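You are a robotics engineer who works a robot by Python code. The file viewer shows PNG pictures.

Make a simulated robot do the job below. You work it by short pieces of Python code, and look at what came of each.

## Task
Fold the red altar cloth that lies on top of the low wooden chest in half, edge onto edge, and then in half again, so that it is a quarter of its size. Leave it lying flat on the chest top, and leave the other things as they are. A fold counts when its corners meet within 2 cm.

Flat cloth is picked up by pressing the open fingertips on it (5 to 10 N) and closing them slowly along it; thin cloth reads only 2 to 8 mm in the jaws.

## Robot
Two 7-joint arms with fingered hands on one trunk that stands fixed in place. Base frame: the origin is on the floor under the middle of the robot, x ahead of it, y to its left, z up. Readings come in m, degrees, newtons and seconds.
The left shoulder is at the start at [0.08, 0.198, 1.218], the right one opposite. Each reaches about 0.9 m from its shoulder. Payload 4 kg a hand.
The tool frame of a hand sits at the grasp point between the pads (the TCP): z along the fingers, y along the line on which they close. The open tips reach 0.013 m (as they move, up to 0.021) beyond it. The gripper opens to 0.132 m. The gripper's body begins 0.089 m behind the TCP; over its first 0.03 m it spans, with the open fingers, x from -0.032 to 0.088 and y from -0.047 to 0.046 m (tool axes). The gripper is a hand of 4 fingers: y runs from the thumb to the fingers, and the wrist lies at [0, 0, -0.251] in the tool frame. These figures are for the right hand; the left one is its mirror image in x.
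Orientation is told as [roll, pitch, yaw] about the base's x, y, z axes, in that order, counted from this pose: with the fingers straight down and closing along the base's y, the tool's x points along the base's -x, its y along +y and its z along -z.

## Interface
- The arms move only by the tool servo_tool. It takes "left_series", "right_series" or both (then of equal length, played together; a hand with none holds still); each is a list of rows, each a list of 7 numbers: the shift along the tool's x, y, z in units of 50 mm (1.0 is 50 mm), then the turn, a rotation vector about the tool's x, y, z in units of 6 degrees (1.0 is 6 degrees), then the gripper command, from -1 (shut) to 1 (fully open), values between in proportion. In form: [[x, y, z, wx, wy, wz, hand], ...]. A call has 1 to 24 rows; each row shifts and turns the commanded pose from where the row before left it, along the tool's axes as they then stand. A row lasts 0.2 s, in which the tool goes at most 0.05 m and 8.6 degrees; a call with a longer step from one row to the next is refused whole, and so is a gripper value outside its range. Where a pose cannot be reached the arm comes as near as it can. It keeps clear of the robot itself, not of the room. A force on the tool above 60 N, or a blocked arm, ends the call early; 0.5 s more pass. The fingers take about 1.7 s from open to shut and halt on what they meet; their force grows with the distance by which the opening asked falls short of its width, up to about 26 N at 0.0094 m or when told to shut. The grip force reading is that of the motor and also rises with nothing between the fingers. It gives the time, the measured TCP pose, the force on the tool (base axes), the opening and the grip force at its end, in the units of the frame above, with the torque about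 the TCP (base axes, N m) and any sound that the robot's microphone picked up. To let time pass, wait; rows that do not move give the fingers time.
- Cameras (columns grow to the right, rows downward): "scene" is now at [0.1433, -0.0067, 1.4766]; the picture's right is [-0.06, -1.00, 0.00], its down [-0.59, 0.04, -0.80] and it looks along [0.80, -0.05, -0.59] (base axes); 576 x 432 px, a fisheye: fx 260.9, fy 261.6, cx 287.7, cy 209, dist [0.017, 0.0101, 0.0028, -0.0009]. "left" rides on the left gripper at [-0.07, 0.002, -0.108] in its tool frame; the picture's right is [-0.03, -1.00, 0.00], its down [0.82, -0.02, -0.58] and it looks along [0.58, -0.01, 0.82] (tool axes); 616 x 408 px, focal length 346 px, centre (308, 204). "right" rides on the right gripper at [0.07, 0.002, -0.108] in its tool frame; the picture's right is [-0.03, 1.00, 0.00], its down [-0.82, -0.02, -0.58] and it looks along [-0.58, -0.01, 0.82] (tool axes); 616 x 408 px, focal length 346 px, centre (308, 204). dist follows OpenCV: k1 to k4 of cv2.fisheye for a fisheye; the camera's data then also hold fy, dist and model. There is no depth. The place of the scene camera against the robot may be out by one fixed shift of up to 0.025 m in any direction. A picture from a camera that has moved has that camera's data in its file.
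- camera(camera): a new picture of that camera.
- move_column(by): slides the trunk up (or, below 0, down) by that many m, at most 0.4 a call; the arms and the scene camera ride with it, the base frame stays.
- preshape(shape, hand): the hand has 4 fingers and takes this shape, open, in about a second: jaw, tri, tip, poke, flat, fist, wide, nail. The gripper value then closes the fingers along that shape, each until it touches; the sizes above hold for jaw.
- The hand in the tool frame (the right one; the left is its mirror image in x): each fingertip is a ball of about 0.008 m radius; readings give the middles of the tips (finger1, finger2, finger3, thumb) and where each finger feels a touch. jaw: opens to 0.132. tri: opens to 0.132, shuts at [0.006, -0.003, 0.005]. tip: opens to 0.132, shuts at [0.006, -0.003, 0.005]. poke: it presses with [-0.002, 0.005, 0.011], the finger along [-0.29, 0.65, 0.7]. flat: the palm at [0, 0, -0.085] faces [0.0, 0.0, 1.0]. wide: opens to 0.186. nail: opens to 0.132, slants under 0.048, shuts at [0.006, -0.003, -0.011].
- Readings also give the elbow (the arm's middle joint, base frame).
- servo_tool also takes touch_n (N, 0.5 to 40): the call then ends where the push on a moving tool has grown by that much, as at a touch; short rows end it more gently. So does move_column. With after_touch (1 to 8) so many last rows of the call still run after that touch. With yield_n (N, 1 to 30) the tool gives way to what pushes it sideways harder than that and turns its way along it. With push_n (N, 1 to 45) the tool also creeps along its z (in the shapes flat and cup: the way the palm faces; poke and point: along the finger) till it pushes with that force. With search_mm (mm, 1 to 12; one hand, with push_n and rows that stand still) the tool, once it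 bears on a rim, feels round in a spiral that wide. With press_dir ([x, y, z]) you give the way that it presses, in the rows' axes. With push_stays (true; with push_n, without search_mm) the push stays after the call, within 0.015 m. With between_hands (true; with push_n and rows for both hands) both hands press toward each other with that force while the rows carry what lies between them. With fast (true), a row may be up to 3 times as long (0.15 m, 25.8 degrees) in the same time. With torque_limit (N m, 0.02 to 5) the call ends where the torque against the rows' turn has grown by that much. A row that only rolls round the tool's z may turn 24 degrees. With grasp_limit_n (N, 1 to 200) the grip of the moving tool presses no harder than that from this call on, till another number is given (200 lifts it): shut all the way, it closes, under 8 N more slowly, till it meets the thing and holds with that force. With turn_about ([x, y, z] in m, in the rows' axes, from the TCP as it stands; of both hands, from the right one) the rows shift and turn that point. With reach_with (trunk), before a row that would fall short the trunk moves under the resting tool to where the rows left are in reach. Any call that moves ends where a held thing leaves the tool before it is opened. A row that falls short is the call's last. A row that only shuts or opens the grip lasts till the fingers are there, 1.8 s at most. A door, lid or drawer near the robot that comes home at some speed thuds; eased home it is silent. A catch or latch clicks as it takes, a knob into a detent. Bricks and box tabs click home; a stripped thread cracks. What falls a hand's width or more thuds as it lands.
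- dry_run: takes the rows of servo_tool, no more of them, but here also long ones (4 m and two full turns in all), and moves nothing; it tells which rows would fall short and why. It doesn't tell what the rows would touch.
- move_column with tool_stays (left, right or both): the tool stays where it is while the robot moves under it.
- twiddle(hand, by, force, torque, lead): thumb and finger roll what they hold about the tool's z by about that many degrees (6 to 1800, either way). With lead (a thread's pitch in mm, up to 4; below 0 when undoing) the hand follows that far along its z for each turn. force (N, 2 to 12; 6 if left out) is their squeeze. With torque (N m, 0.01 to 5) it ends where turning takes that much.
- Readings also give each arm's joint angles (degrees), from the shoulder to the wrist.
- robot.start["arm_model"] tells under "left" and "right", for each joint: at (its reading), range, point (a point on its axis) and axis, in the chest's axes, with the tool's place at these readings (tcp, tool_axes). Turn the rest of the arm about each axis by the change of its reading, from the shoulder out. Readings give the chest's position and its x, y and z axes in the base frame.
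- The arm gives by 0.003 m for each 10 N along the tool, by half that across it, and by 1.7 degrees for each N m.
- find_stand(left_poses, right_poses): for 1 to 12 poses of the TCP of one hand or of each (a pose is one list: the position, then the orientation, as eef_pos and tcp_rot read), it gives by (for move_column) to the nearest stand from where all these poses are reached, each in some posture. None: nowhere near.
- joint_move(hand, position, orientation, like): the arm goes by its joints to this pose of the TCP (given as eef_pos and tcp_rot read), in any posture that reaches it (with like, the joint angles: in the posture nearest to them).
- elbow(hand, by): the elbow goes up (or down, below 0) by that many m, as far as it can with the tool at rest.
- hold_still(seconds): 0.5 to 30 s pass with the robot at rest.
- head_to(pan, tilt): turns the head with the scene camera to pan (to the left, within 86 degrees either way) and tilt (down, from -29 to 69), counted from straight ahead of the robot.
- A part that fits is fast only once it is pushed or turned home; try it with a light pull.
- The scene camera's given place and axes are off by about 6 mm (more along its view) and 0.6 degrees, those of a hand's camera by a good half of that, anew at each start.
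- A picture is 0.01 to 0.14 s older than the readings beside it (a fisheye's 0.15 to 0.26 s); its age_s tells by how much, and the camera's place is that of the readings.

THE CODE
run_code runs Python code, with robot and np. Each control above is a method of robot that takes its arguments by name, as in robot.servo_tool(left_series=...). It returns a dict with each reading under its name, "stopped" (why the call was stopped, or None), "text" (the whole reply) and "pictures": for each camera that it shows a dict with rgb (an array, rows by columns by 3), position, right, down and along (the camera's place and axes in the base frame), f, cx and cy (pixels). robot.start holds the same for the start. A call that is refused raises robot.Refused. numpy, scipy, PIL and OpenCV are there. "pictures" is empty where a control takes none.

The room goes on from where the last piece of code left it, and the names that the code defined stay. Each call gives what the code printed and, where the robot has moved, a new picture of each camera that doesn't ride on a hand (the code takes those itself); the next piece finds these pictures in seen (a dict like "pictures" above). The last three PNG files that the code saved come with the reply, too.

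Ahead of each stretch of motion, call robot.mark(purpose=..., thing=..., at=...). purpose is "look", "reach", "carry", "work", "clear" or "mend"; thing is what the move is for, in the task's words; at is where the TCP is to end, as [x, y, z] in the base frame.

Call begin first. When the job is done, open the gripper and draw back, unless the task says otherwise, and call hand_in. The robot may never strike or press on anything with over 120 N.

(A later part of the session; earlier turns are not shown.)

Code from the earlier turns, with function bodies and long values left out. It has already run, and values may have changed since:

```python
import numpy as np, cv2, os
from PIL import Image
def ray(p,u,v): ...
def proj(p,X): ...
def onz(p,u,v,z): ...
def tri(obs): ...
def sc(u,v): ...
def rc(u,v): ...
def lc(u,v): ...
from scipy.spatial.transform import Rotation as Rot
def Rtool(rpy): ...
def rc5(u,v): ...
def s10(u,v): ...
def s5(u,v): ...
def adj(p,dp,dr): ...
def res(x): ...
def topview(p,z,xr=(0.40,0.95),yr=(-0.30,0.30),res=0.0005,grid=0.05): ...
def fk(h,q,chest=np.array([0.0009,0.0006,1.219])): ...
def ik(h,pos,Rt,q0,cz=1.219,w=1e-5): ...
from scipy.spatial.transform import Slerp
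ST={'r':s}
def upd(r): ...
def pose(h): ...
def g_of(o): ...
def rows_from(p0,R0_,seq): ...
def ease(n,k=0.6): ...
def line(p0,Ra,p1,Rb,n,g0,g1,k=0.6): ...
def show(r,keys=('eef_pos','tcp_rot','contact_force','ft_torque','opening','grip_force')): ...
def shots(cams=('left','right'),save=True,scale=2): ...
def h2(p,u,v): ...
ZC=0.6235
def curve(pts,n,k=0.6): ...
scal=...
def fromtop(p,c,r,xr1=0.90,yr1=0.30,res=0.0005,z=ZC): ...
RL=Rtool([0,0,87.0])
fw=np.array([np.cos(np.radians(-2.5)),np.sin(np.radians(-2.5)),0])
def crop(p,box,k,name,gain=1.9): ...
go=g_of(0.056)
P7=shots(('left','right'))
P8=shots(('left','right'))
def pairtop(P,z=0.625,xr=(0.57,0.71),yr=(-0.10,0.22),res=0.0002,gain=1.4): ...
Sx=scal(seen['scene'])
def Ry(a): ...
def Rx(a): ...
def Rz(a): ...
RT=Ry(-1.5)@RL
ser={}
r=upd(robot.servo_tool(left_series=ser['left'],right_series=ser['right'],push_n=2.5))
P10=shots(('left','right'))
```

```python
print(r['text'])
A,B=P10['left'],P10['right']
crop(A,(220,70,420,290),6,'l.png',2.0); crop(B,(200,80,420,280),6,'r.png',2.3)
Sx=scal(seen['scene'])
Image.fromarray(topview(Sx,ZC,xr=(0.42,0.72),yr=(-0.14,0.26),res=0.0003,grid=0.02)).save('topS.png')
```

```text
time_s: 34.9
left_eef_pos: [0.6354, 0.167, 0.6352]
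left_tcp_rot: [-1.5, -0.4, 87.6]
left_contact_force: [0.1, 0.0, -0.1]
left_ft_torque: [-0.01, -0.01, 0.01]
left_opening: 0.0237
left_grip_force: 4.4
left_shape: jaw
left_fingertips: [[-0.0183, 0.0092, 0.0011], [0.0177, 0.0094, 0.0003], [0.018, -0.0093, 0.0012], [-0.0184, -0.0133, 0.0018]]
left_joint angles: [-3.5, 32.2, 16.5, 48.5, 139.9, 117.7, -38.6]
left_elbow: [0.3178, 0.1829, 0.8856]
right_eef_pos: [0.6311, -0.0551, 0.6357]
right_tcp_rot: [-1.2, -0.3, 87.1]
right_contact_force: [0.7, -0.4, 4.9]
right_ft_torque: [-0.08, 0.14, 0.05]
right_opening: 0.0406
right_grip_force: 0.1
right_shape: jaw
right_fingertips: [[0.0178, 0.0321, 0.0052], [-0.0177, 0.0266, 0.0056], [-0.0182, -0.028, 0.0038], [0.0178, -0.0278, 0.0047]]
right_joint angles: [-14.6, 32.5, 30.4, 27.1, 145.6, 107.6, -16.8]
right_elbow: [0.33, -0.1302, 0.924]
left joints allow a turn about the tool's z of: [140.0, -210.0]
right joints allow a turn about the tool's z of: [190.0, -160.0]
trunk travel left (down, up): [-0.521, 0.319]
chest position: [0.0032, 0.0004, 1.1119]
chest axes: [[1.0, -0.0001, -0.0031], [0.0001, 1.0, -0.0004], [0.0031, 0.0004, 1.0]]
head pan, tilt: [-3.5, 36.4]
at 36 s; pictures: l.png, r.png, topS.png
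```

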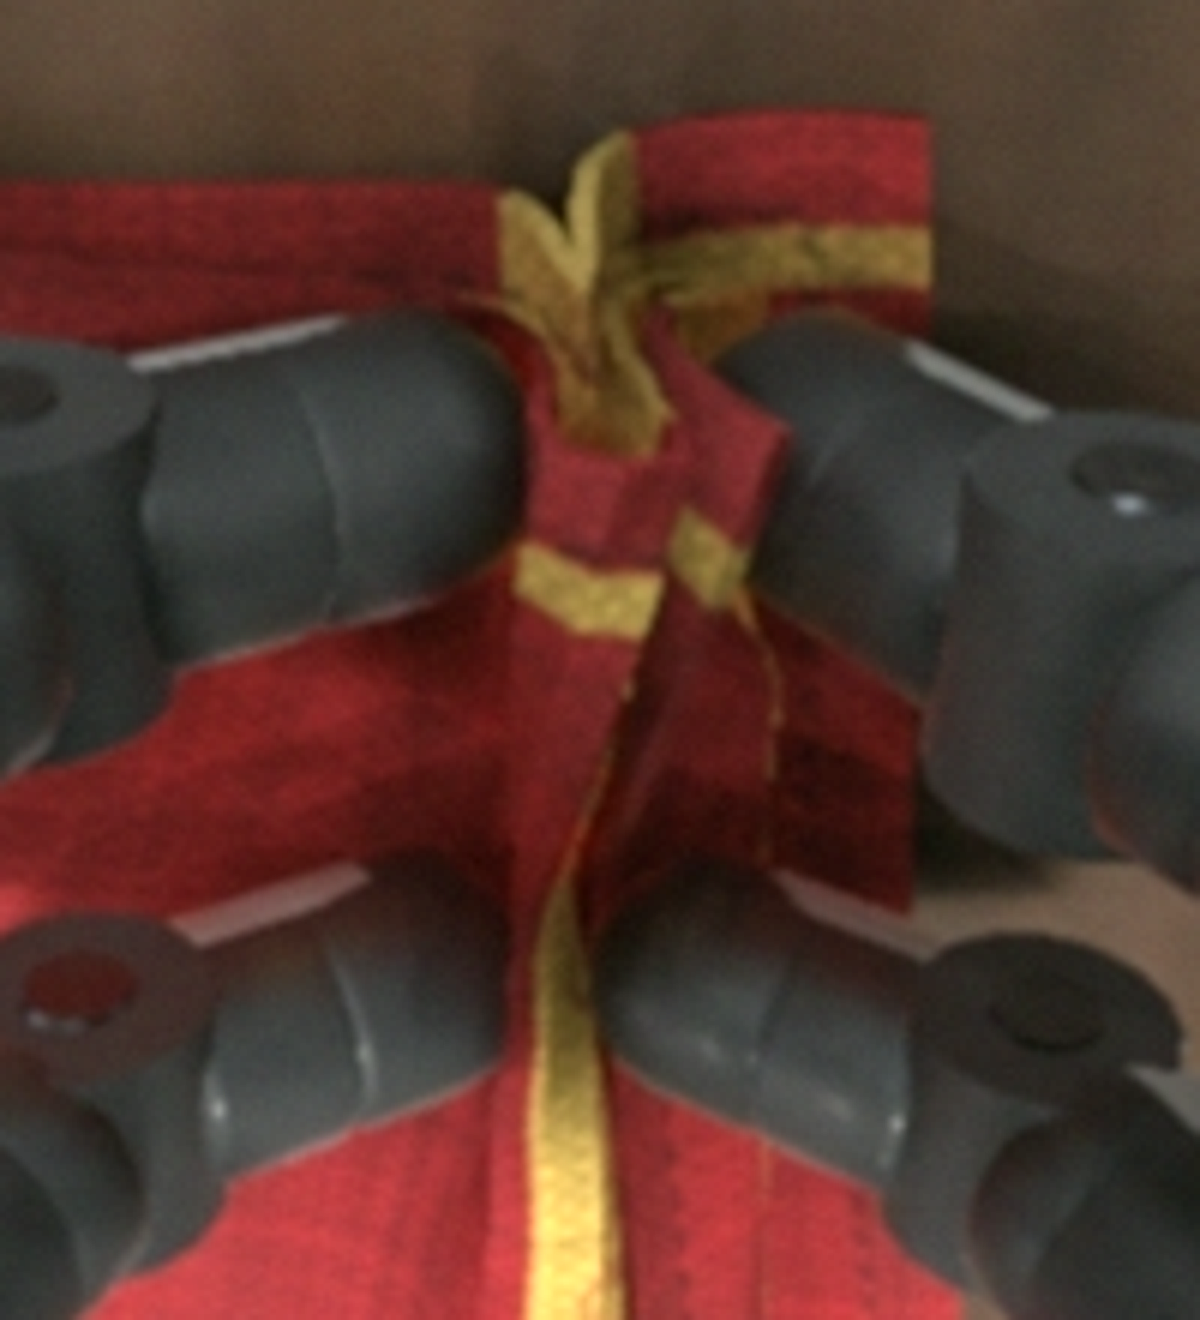

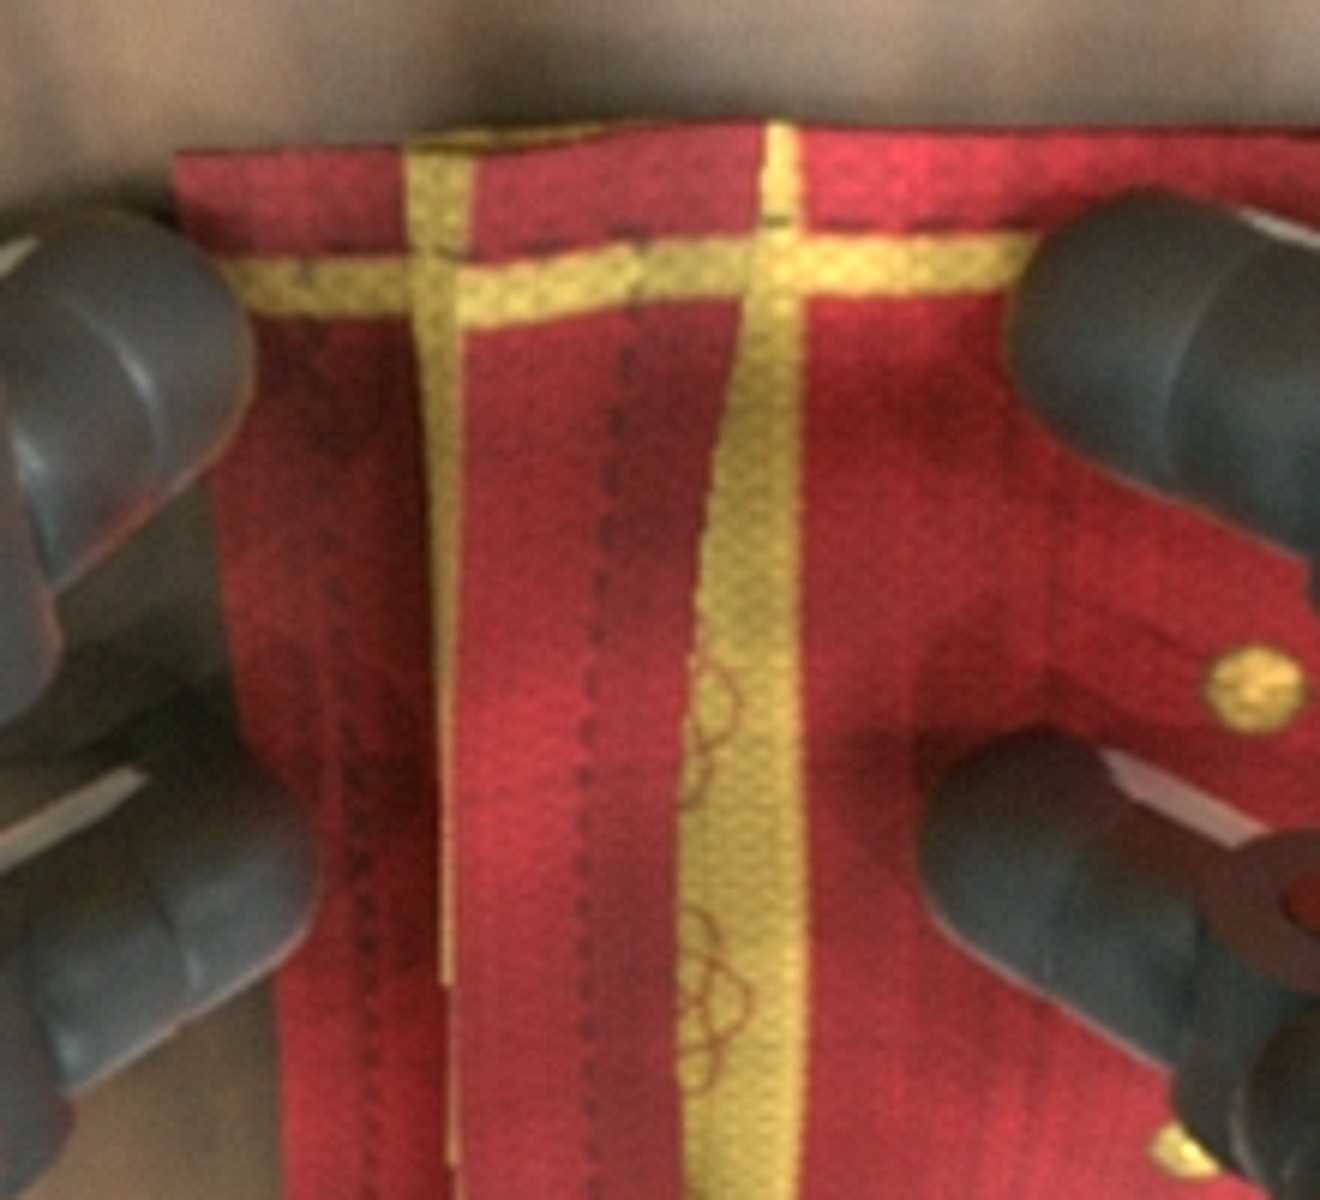

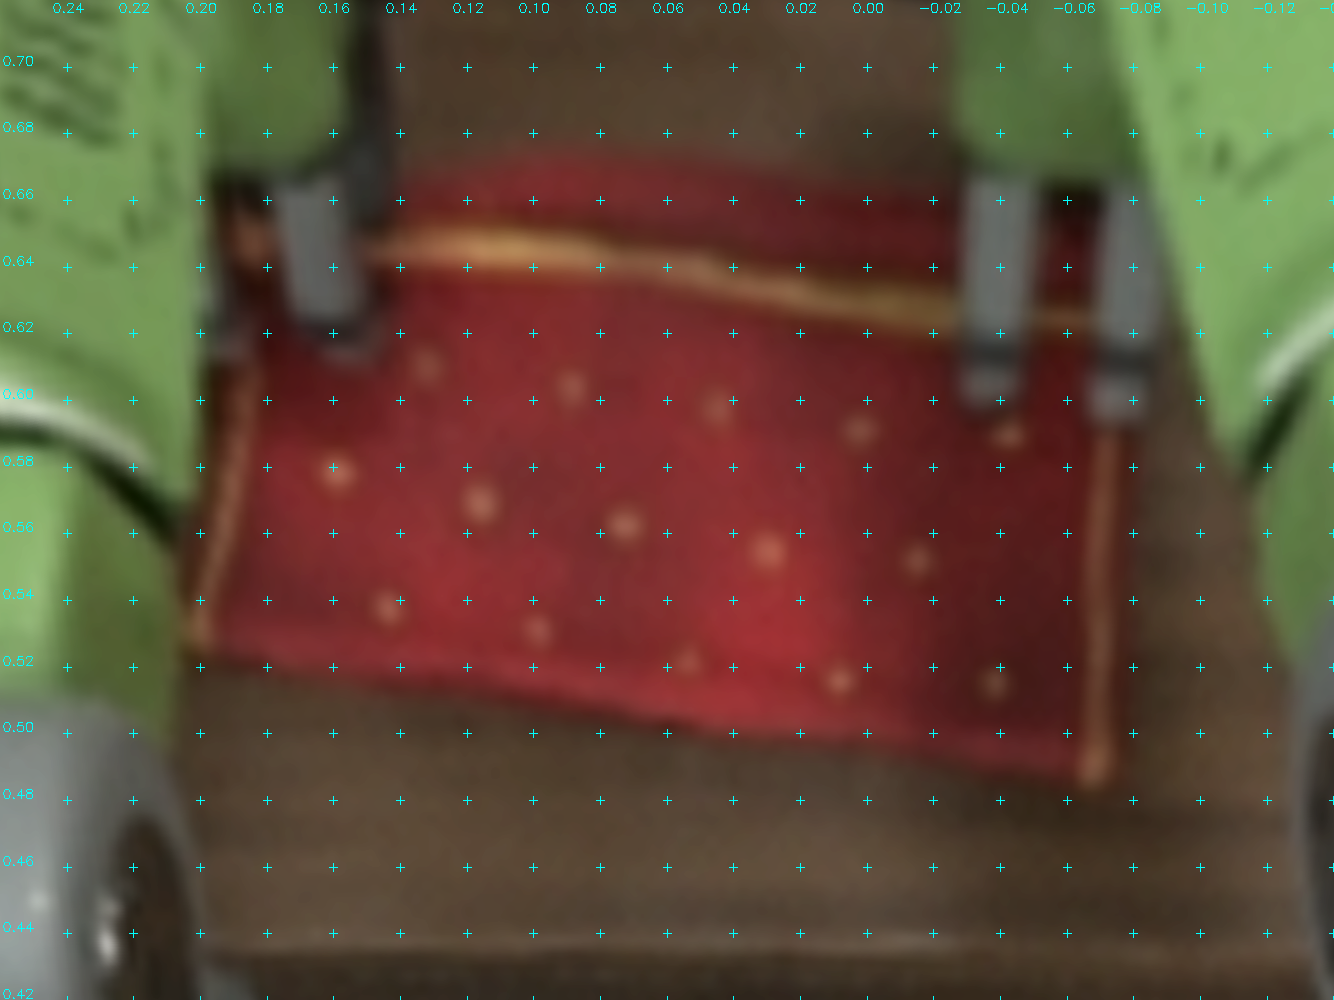

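```python
p,R=pose('left')
seqL=[(p+[0,0,0.005],R,g_of(0.039))]+[(p+[0,0,0.006]+fw*d,R,g_of(o)) for d,o in [(0.005,0.046),(0.011,0.050),(0.018,0.050),(0.021,0.050)]]
rl=rows_from(p,R,seqL)
p,R=pose('right')
rr=rows_from(p,R,[(p+[0,0,z],R,g_of(0.039)) for z in [0.004,0.008,0.009,0.009,0.009]])
robot.mark(purpose='mend',thing='bunched corner of the red altar cloth',at=seqL[-1][0].tolist())
r=upd(robot.servo_tool(left_series=rl,right_series=rr)); show(r,('eef_pos','tcp_rot','contact_force','opening','grip_force','fingertips'))
P11=shots(('left','right'))
pairtop(P11).save('t.png')
```

```text
t 37.0 stopped None chest [0.0037, 0.0004, 1.1119]
left eef_pos=[0.6573, 0.1655, 0.6407] tcp_rot=[-1.4, -0.5, 87.6] contact_force=[-1.1, -0.6, 0.3] opening=0.0496 grip_force=0.0 fingertips=[[-0.0181, 0.0333, 0.0053], [0.0177, 0.0337, 0.0042], [0.0176, -0.0327, 0.0059], [-0.0181, -0.0325, 0.0046]]
right eef_pos=[0.6318, -0.055, 0.6435] tcp_rot=[-1.4, -0.4, 87.1] contact_force=[0.5, 0.4, -0.6] opening=0.0381 grip_force=0.0 fingertips=[[0.0178, 0.0268, 0.0055], [-0.0177, 0.0266, 0.0056], [-0.0182, -0.028, 0.0038], [0.0178, -0.0278, 0.0047]]
at 37 s; pictures: scene, left.png, right.png, t.png
```

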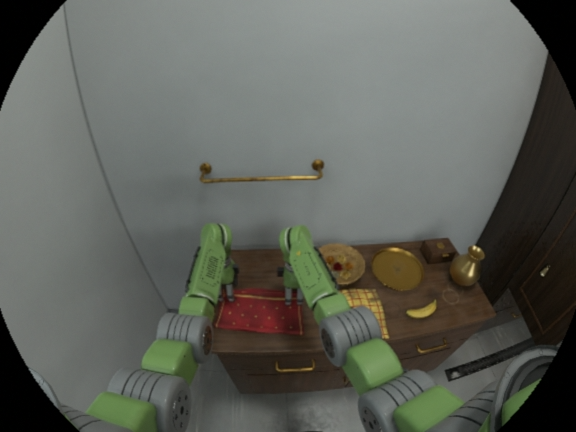

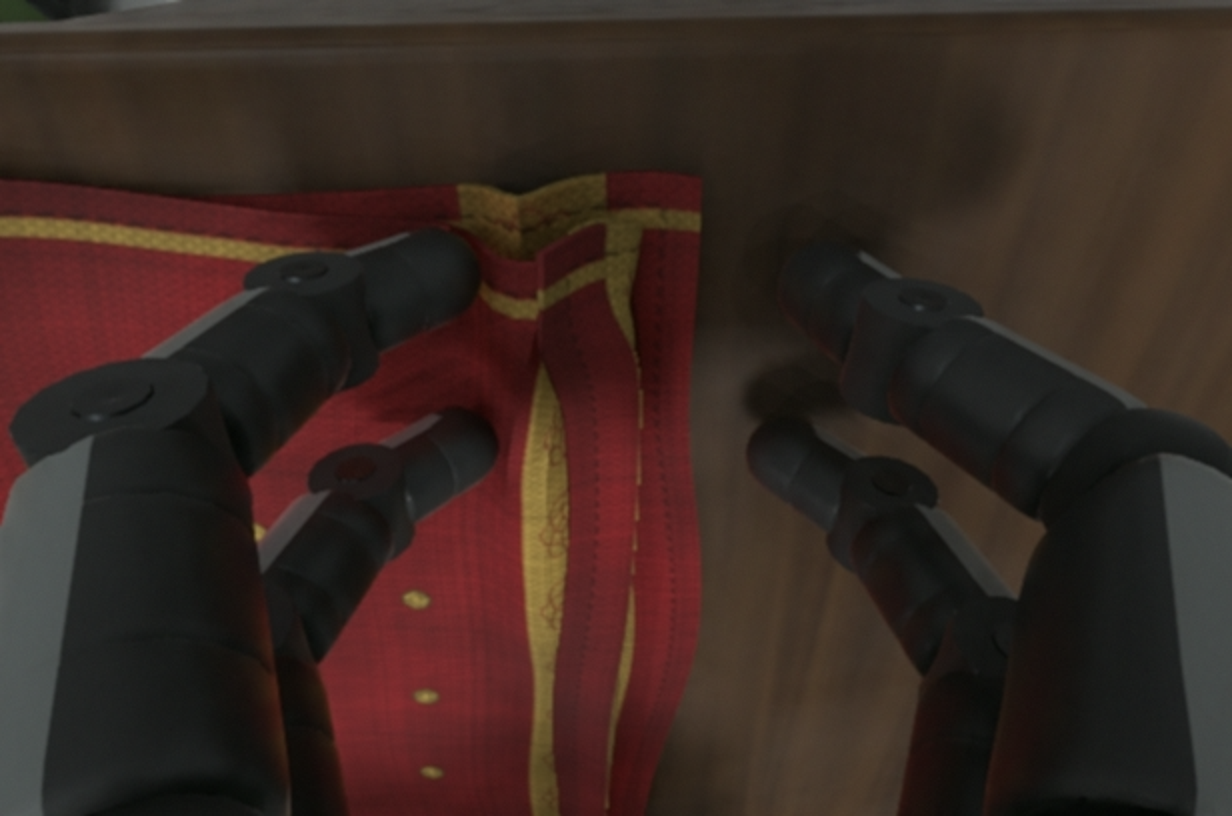

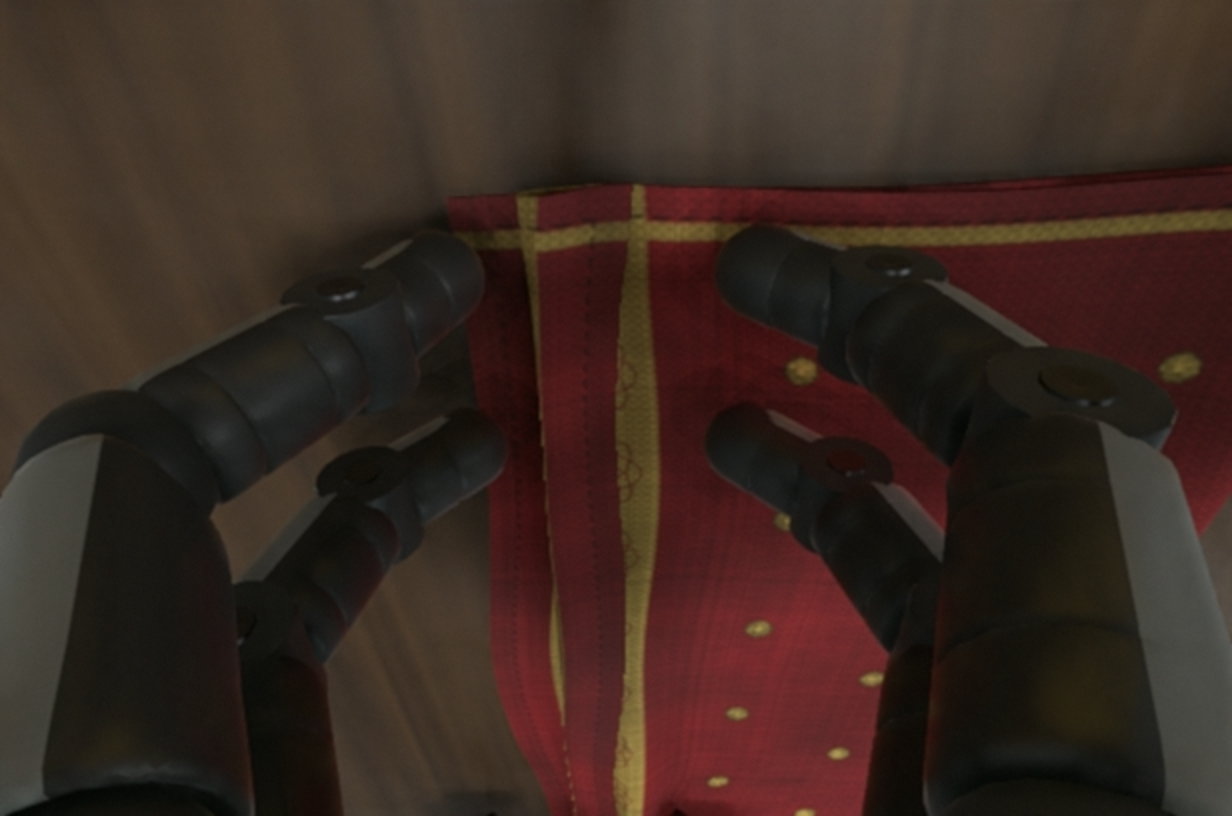

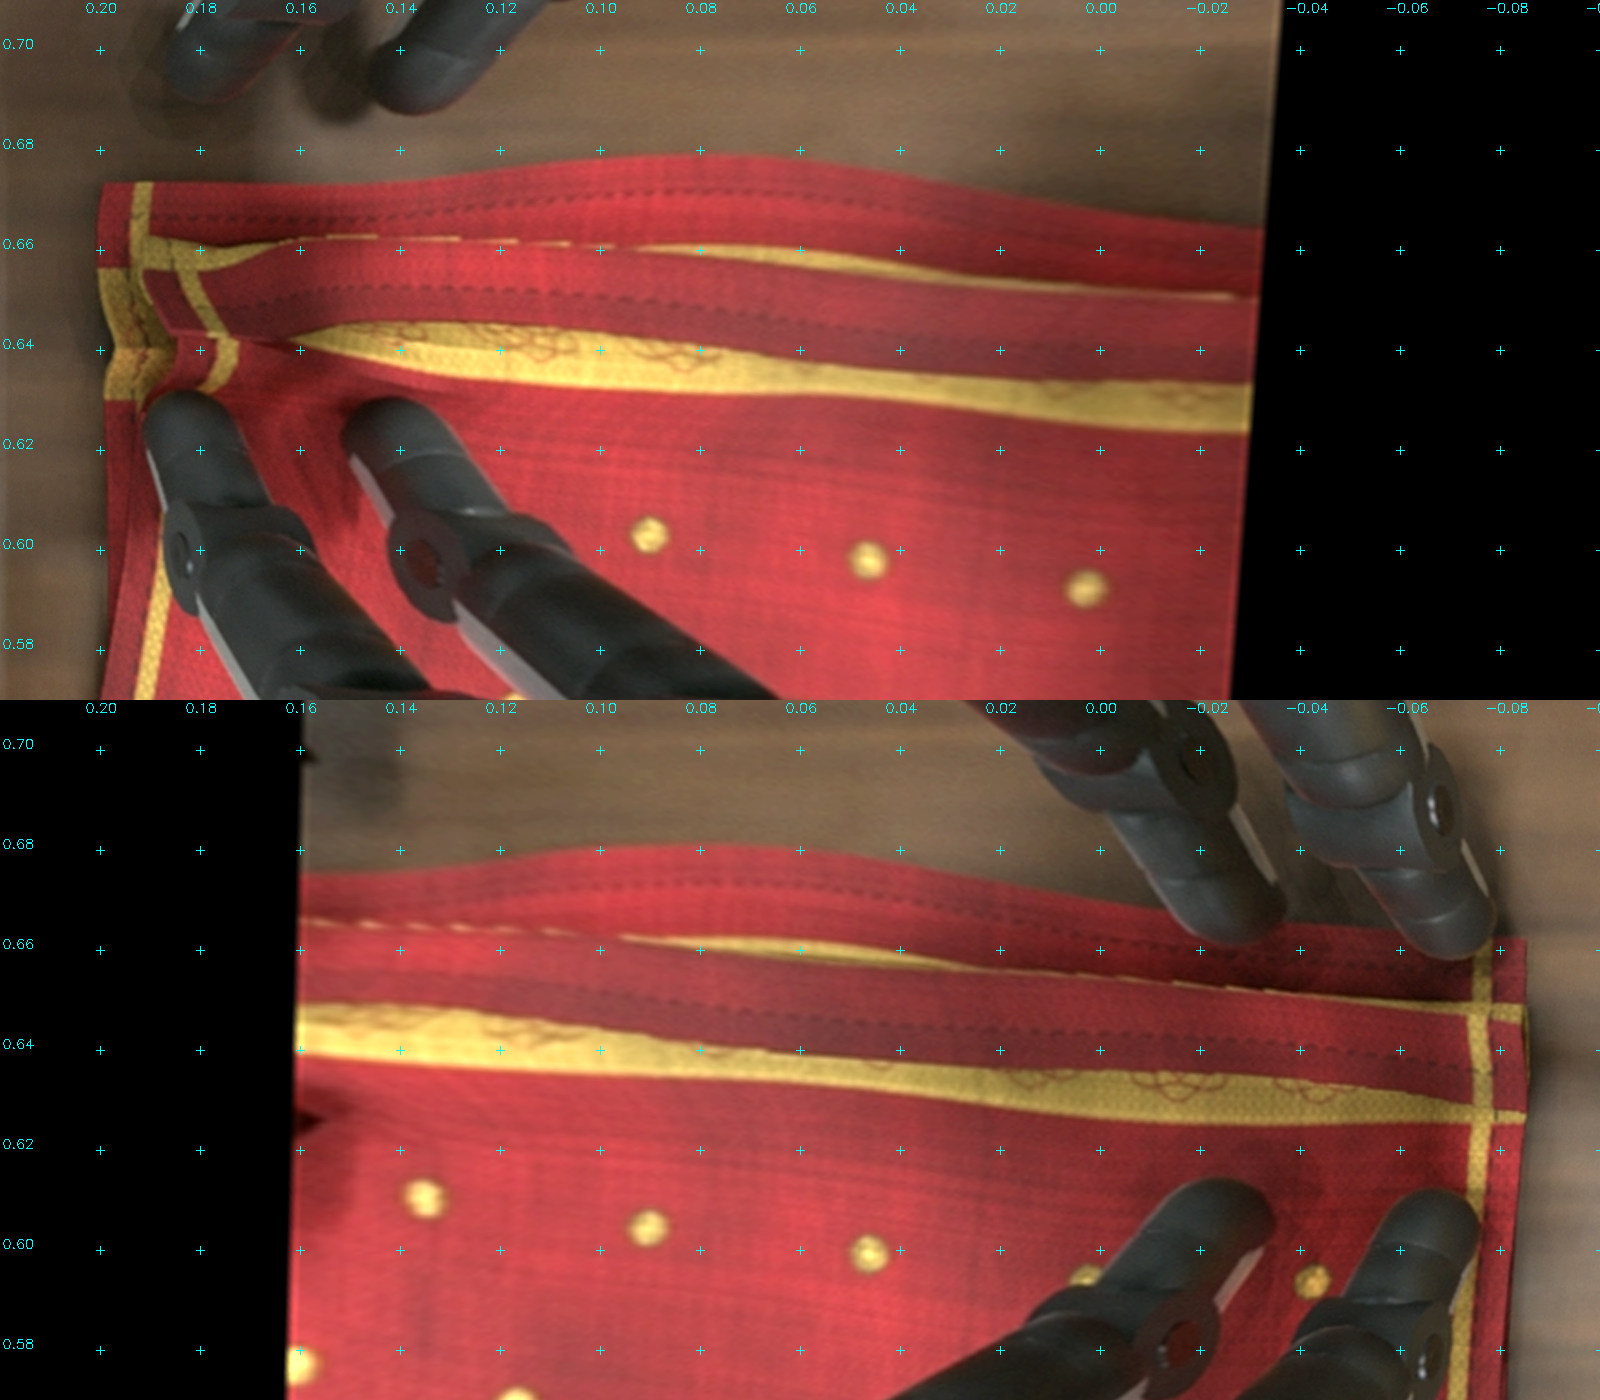

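```python
def sweep(h,dist,zball,tilt1,n,g,half,R_end=None):
    p,R=pose(h)
    off=np.array([0,half,0.005])
    b0=p+R@off
    R1=Ry(tilt1)@RL if R_end is None else R_end
    sl=Slerp([0,1],Rot.from_matrix([R,R1]))
    seq=[]
    for i in range(1,n+1):
        t=i/n; Rt=sl(t).as_matrix()
        b=b0+fw*dist*t; b[2]=b0[2]+(zball-b0[2])*min(1,i/2)
        seq.append((b-Rt@off,Rt,g))
    return rows_from(p,R,seq),seq[-1][0]
rl,at=sweep('left',0.030,0.6362,-10,8,g_of(0.050),0.033)
rr,_=sweep('right',0.040,0.6358,-10,8,g_of(0.039),0.027)
robot.mark(purpose='mend',thing='folded-back hem of the red altar cloth',at=at.tolist())
r=upd(robot.servo_tool(left_series=rl,right_series=rr)); show(r,('eef_pos','tcp_rot','contact_force','opening','grip_force','fingertips'))
def tips(h):
    p,R=pose(h); return p+np.array(ST['r'][h+'_fingertips'])@R.T
print(tips('left'),tips('right'))
P12=shots(('left','right'))
pairtop(P12).save('t.png')
```

```text
t 39.1 stopped None chest [0.0037, 0.0004, 1.1119]
left eef_pos=[0.6849, 0.1646, 0.6482] tcp_rot=[-10.1, -0.1, 86.8] contact_force=[0.4, 0.1, -0.3] opening=0.0497 grip_force=0.1 fingertips=[[-0.0181, 0.0333, 0.0053], [0.0177, 0.0337, 0.0042], [0.0176, -0.0327, 0.0059], [-0.0181, -0.0325, 0.0046]]
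right eef_pos=[0.6712, -0.0581, 0.6463] tcp_rot=[-10.1, -0.2, 86.8] contact_force=[-0.5, -0.1, 0.5] opening=0.0381 grip_force=0.1 fingertips=[[0.0178, 0.0268, 0.0055], [-0.0177, 0.0266, 0.0056], [-0.0182, -0.028, 0.0038], [0.0178, -0.0278, 0.0047]]
[[0.6541 0.1845 0.6372]
 [0.6515 0.1488 0.6381]
 [0.7171 0.1452 0.6481]
 [0.7187 0.1808 0.6494]] [[ 0.6448 -0.0744  0.6361]
 [ 0.647  -0.039   0.6362]
 [ 0.7004 -0.0415  0.6475]
 [ 0.6984 -0.0774  0.6465]]
at 39 s; pictures: scene, left.png, right.png, t.png
```

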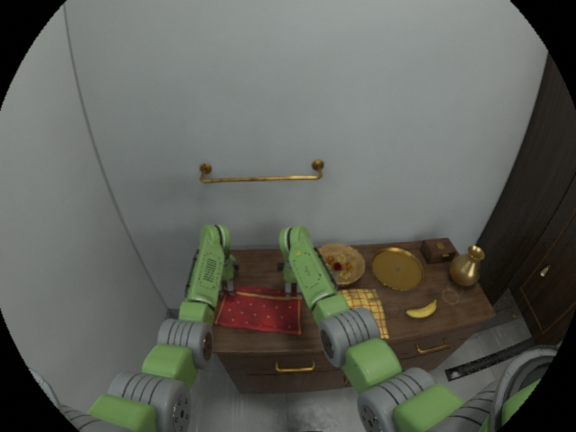

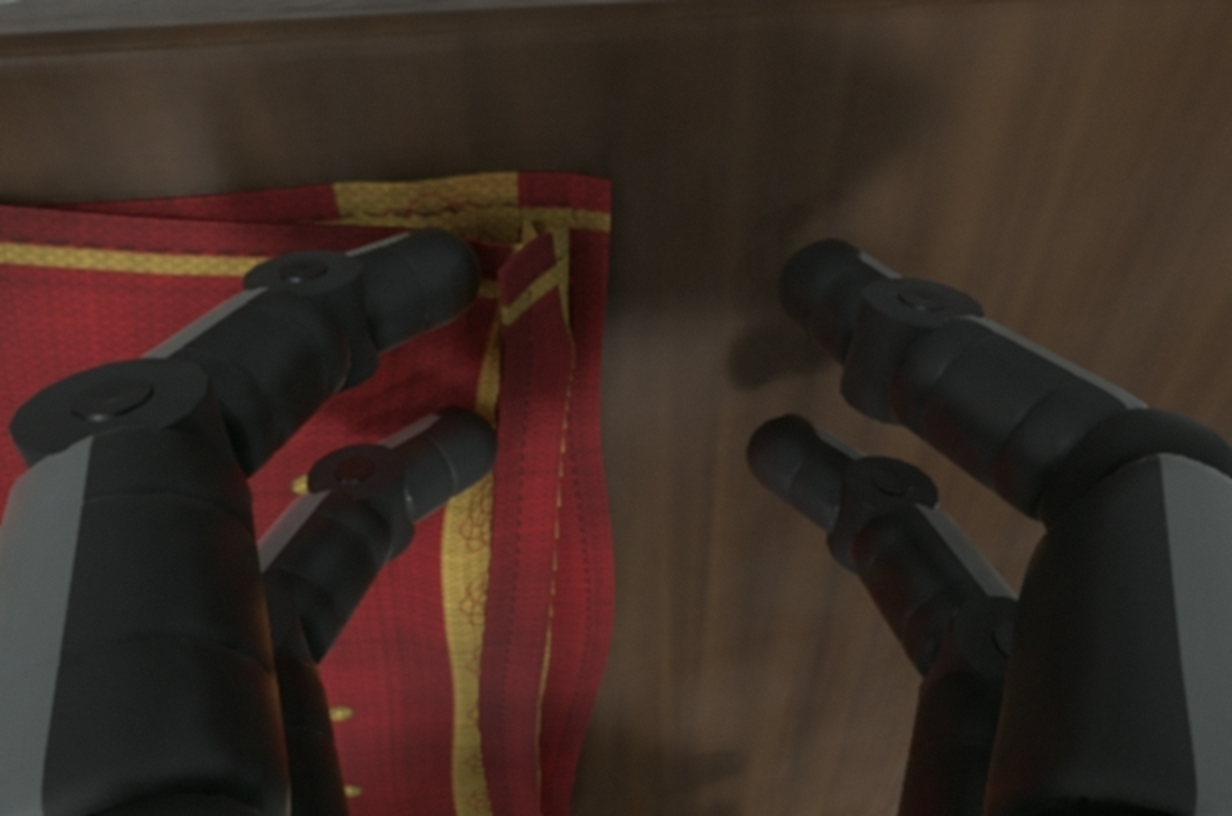

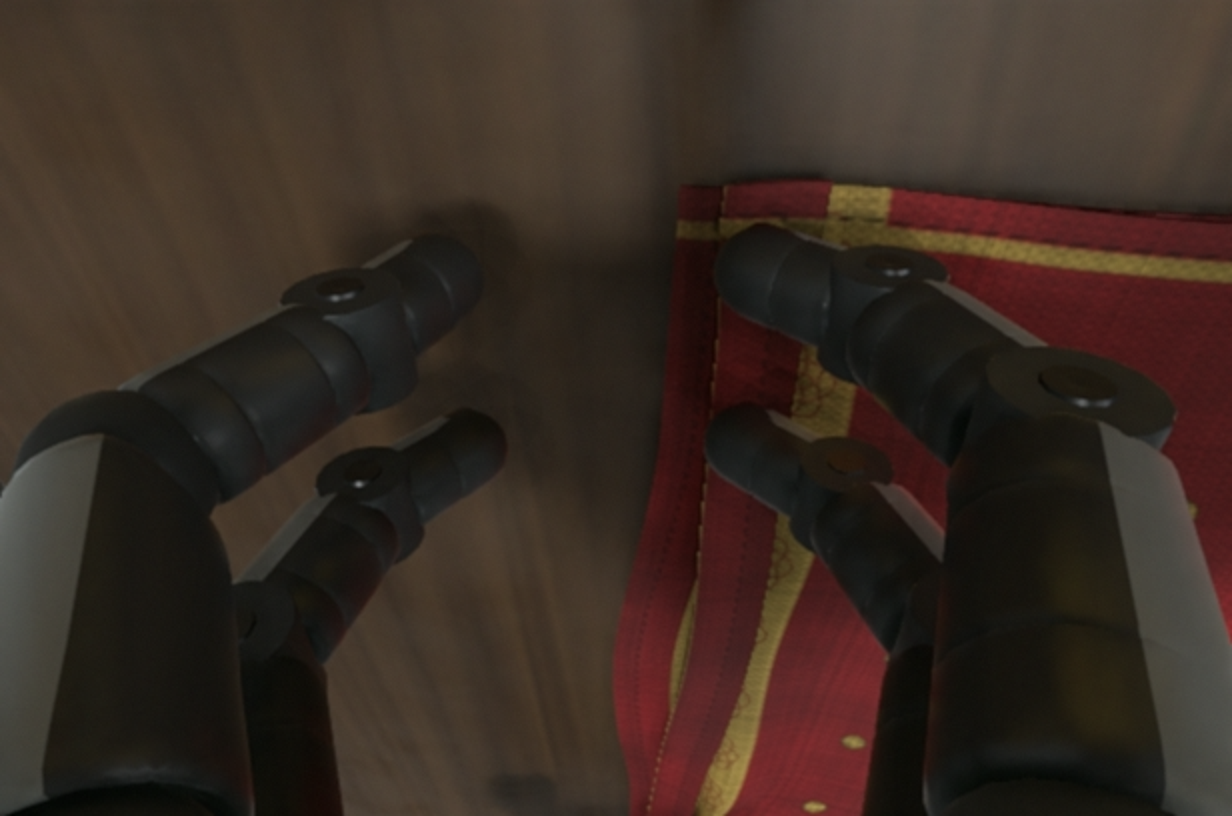

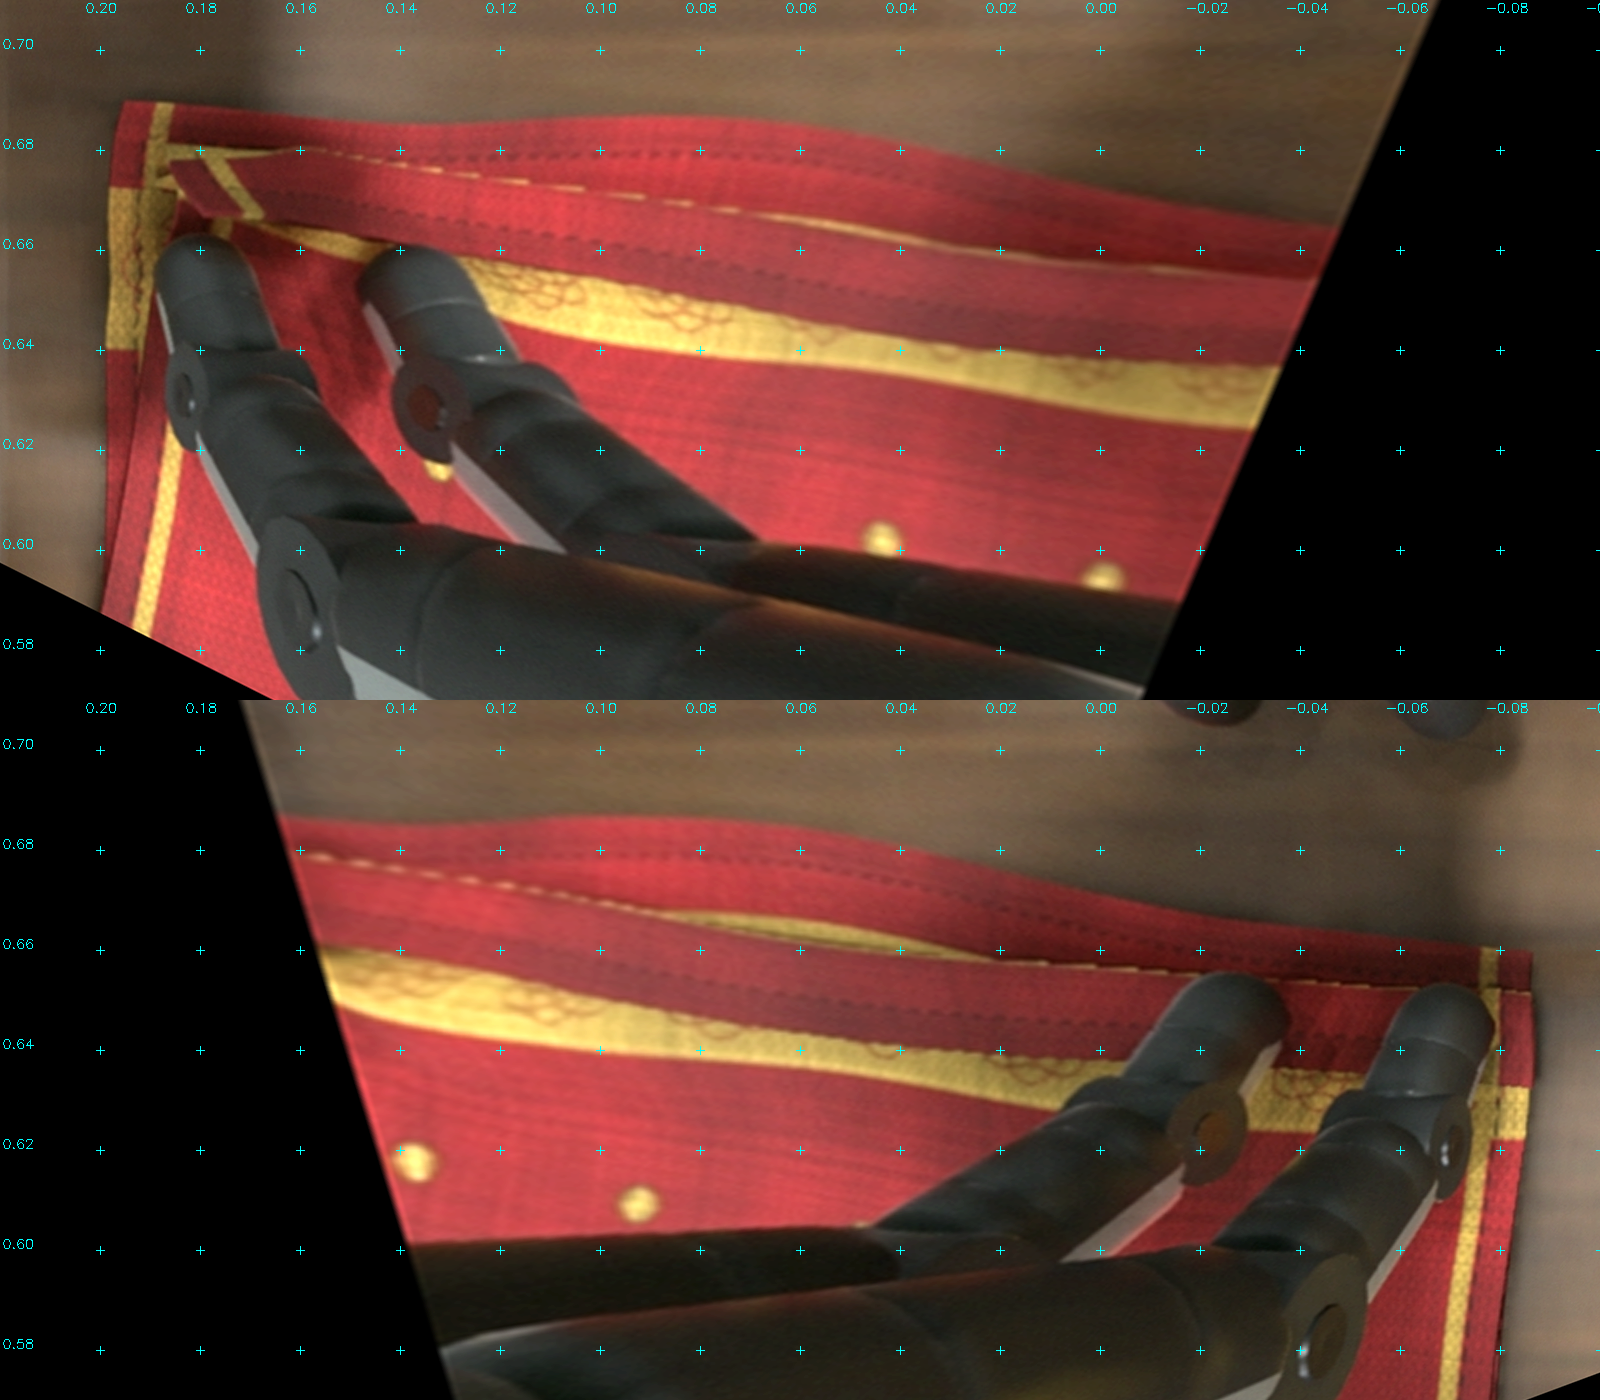

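```python
A,B=P12['left'],P12['right']
crop(A,(160,70,340,290),6,'l.png',2.0); crop(B,(300,70,480,290),6,'r.png',2.3)
Sx=scal(seen['scene'])
Image.fromarray(topview(Sx,ZC,xr=(0.42,0.72),yr=(-0.14,0.26),res=0.0003,grid=0.02)).save('topS.png')
for z in [0.625,0.63,0.635,0.64,0.645]:
    print(z,onz(*h2(A,498,273),z),onz(*h2(A,551,233),z))
```

```text
0.625 [0.6668 0.1789 0.625 ] [0.6779 0.186  0.625 ]
0.63 [0.6669 0.1811 0.63  ] [0.6776 0.1879 0.63  ]
0.635 [0.667  0.1833 0.635 ] [0.6773 0.1898 0.635 ]
0.64 [0.6671 0.1855 0.64  ] [0.677  0.1918 0.64  ]
0.645 [0.6672 0.1877 0.645 ] [0.6766 0.1937 0.645 ]
at 39 s; pictures: l.png, r.png, topS.png
```

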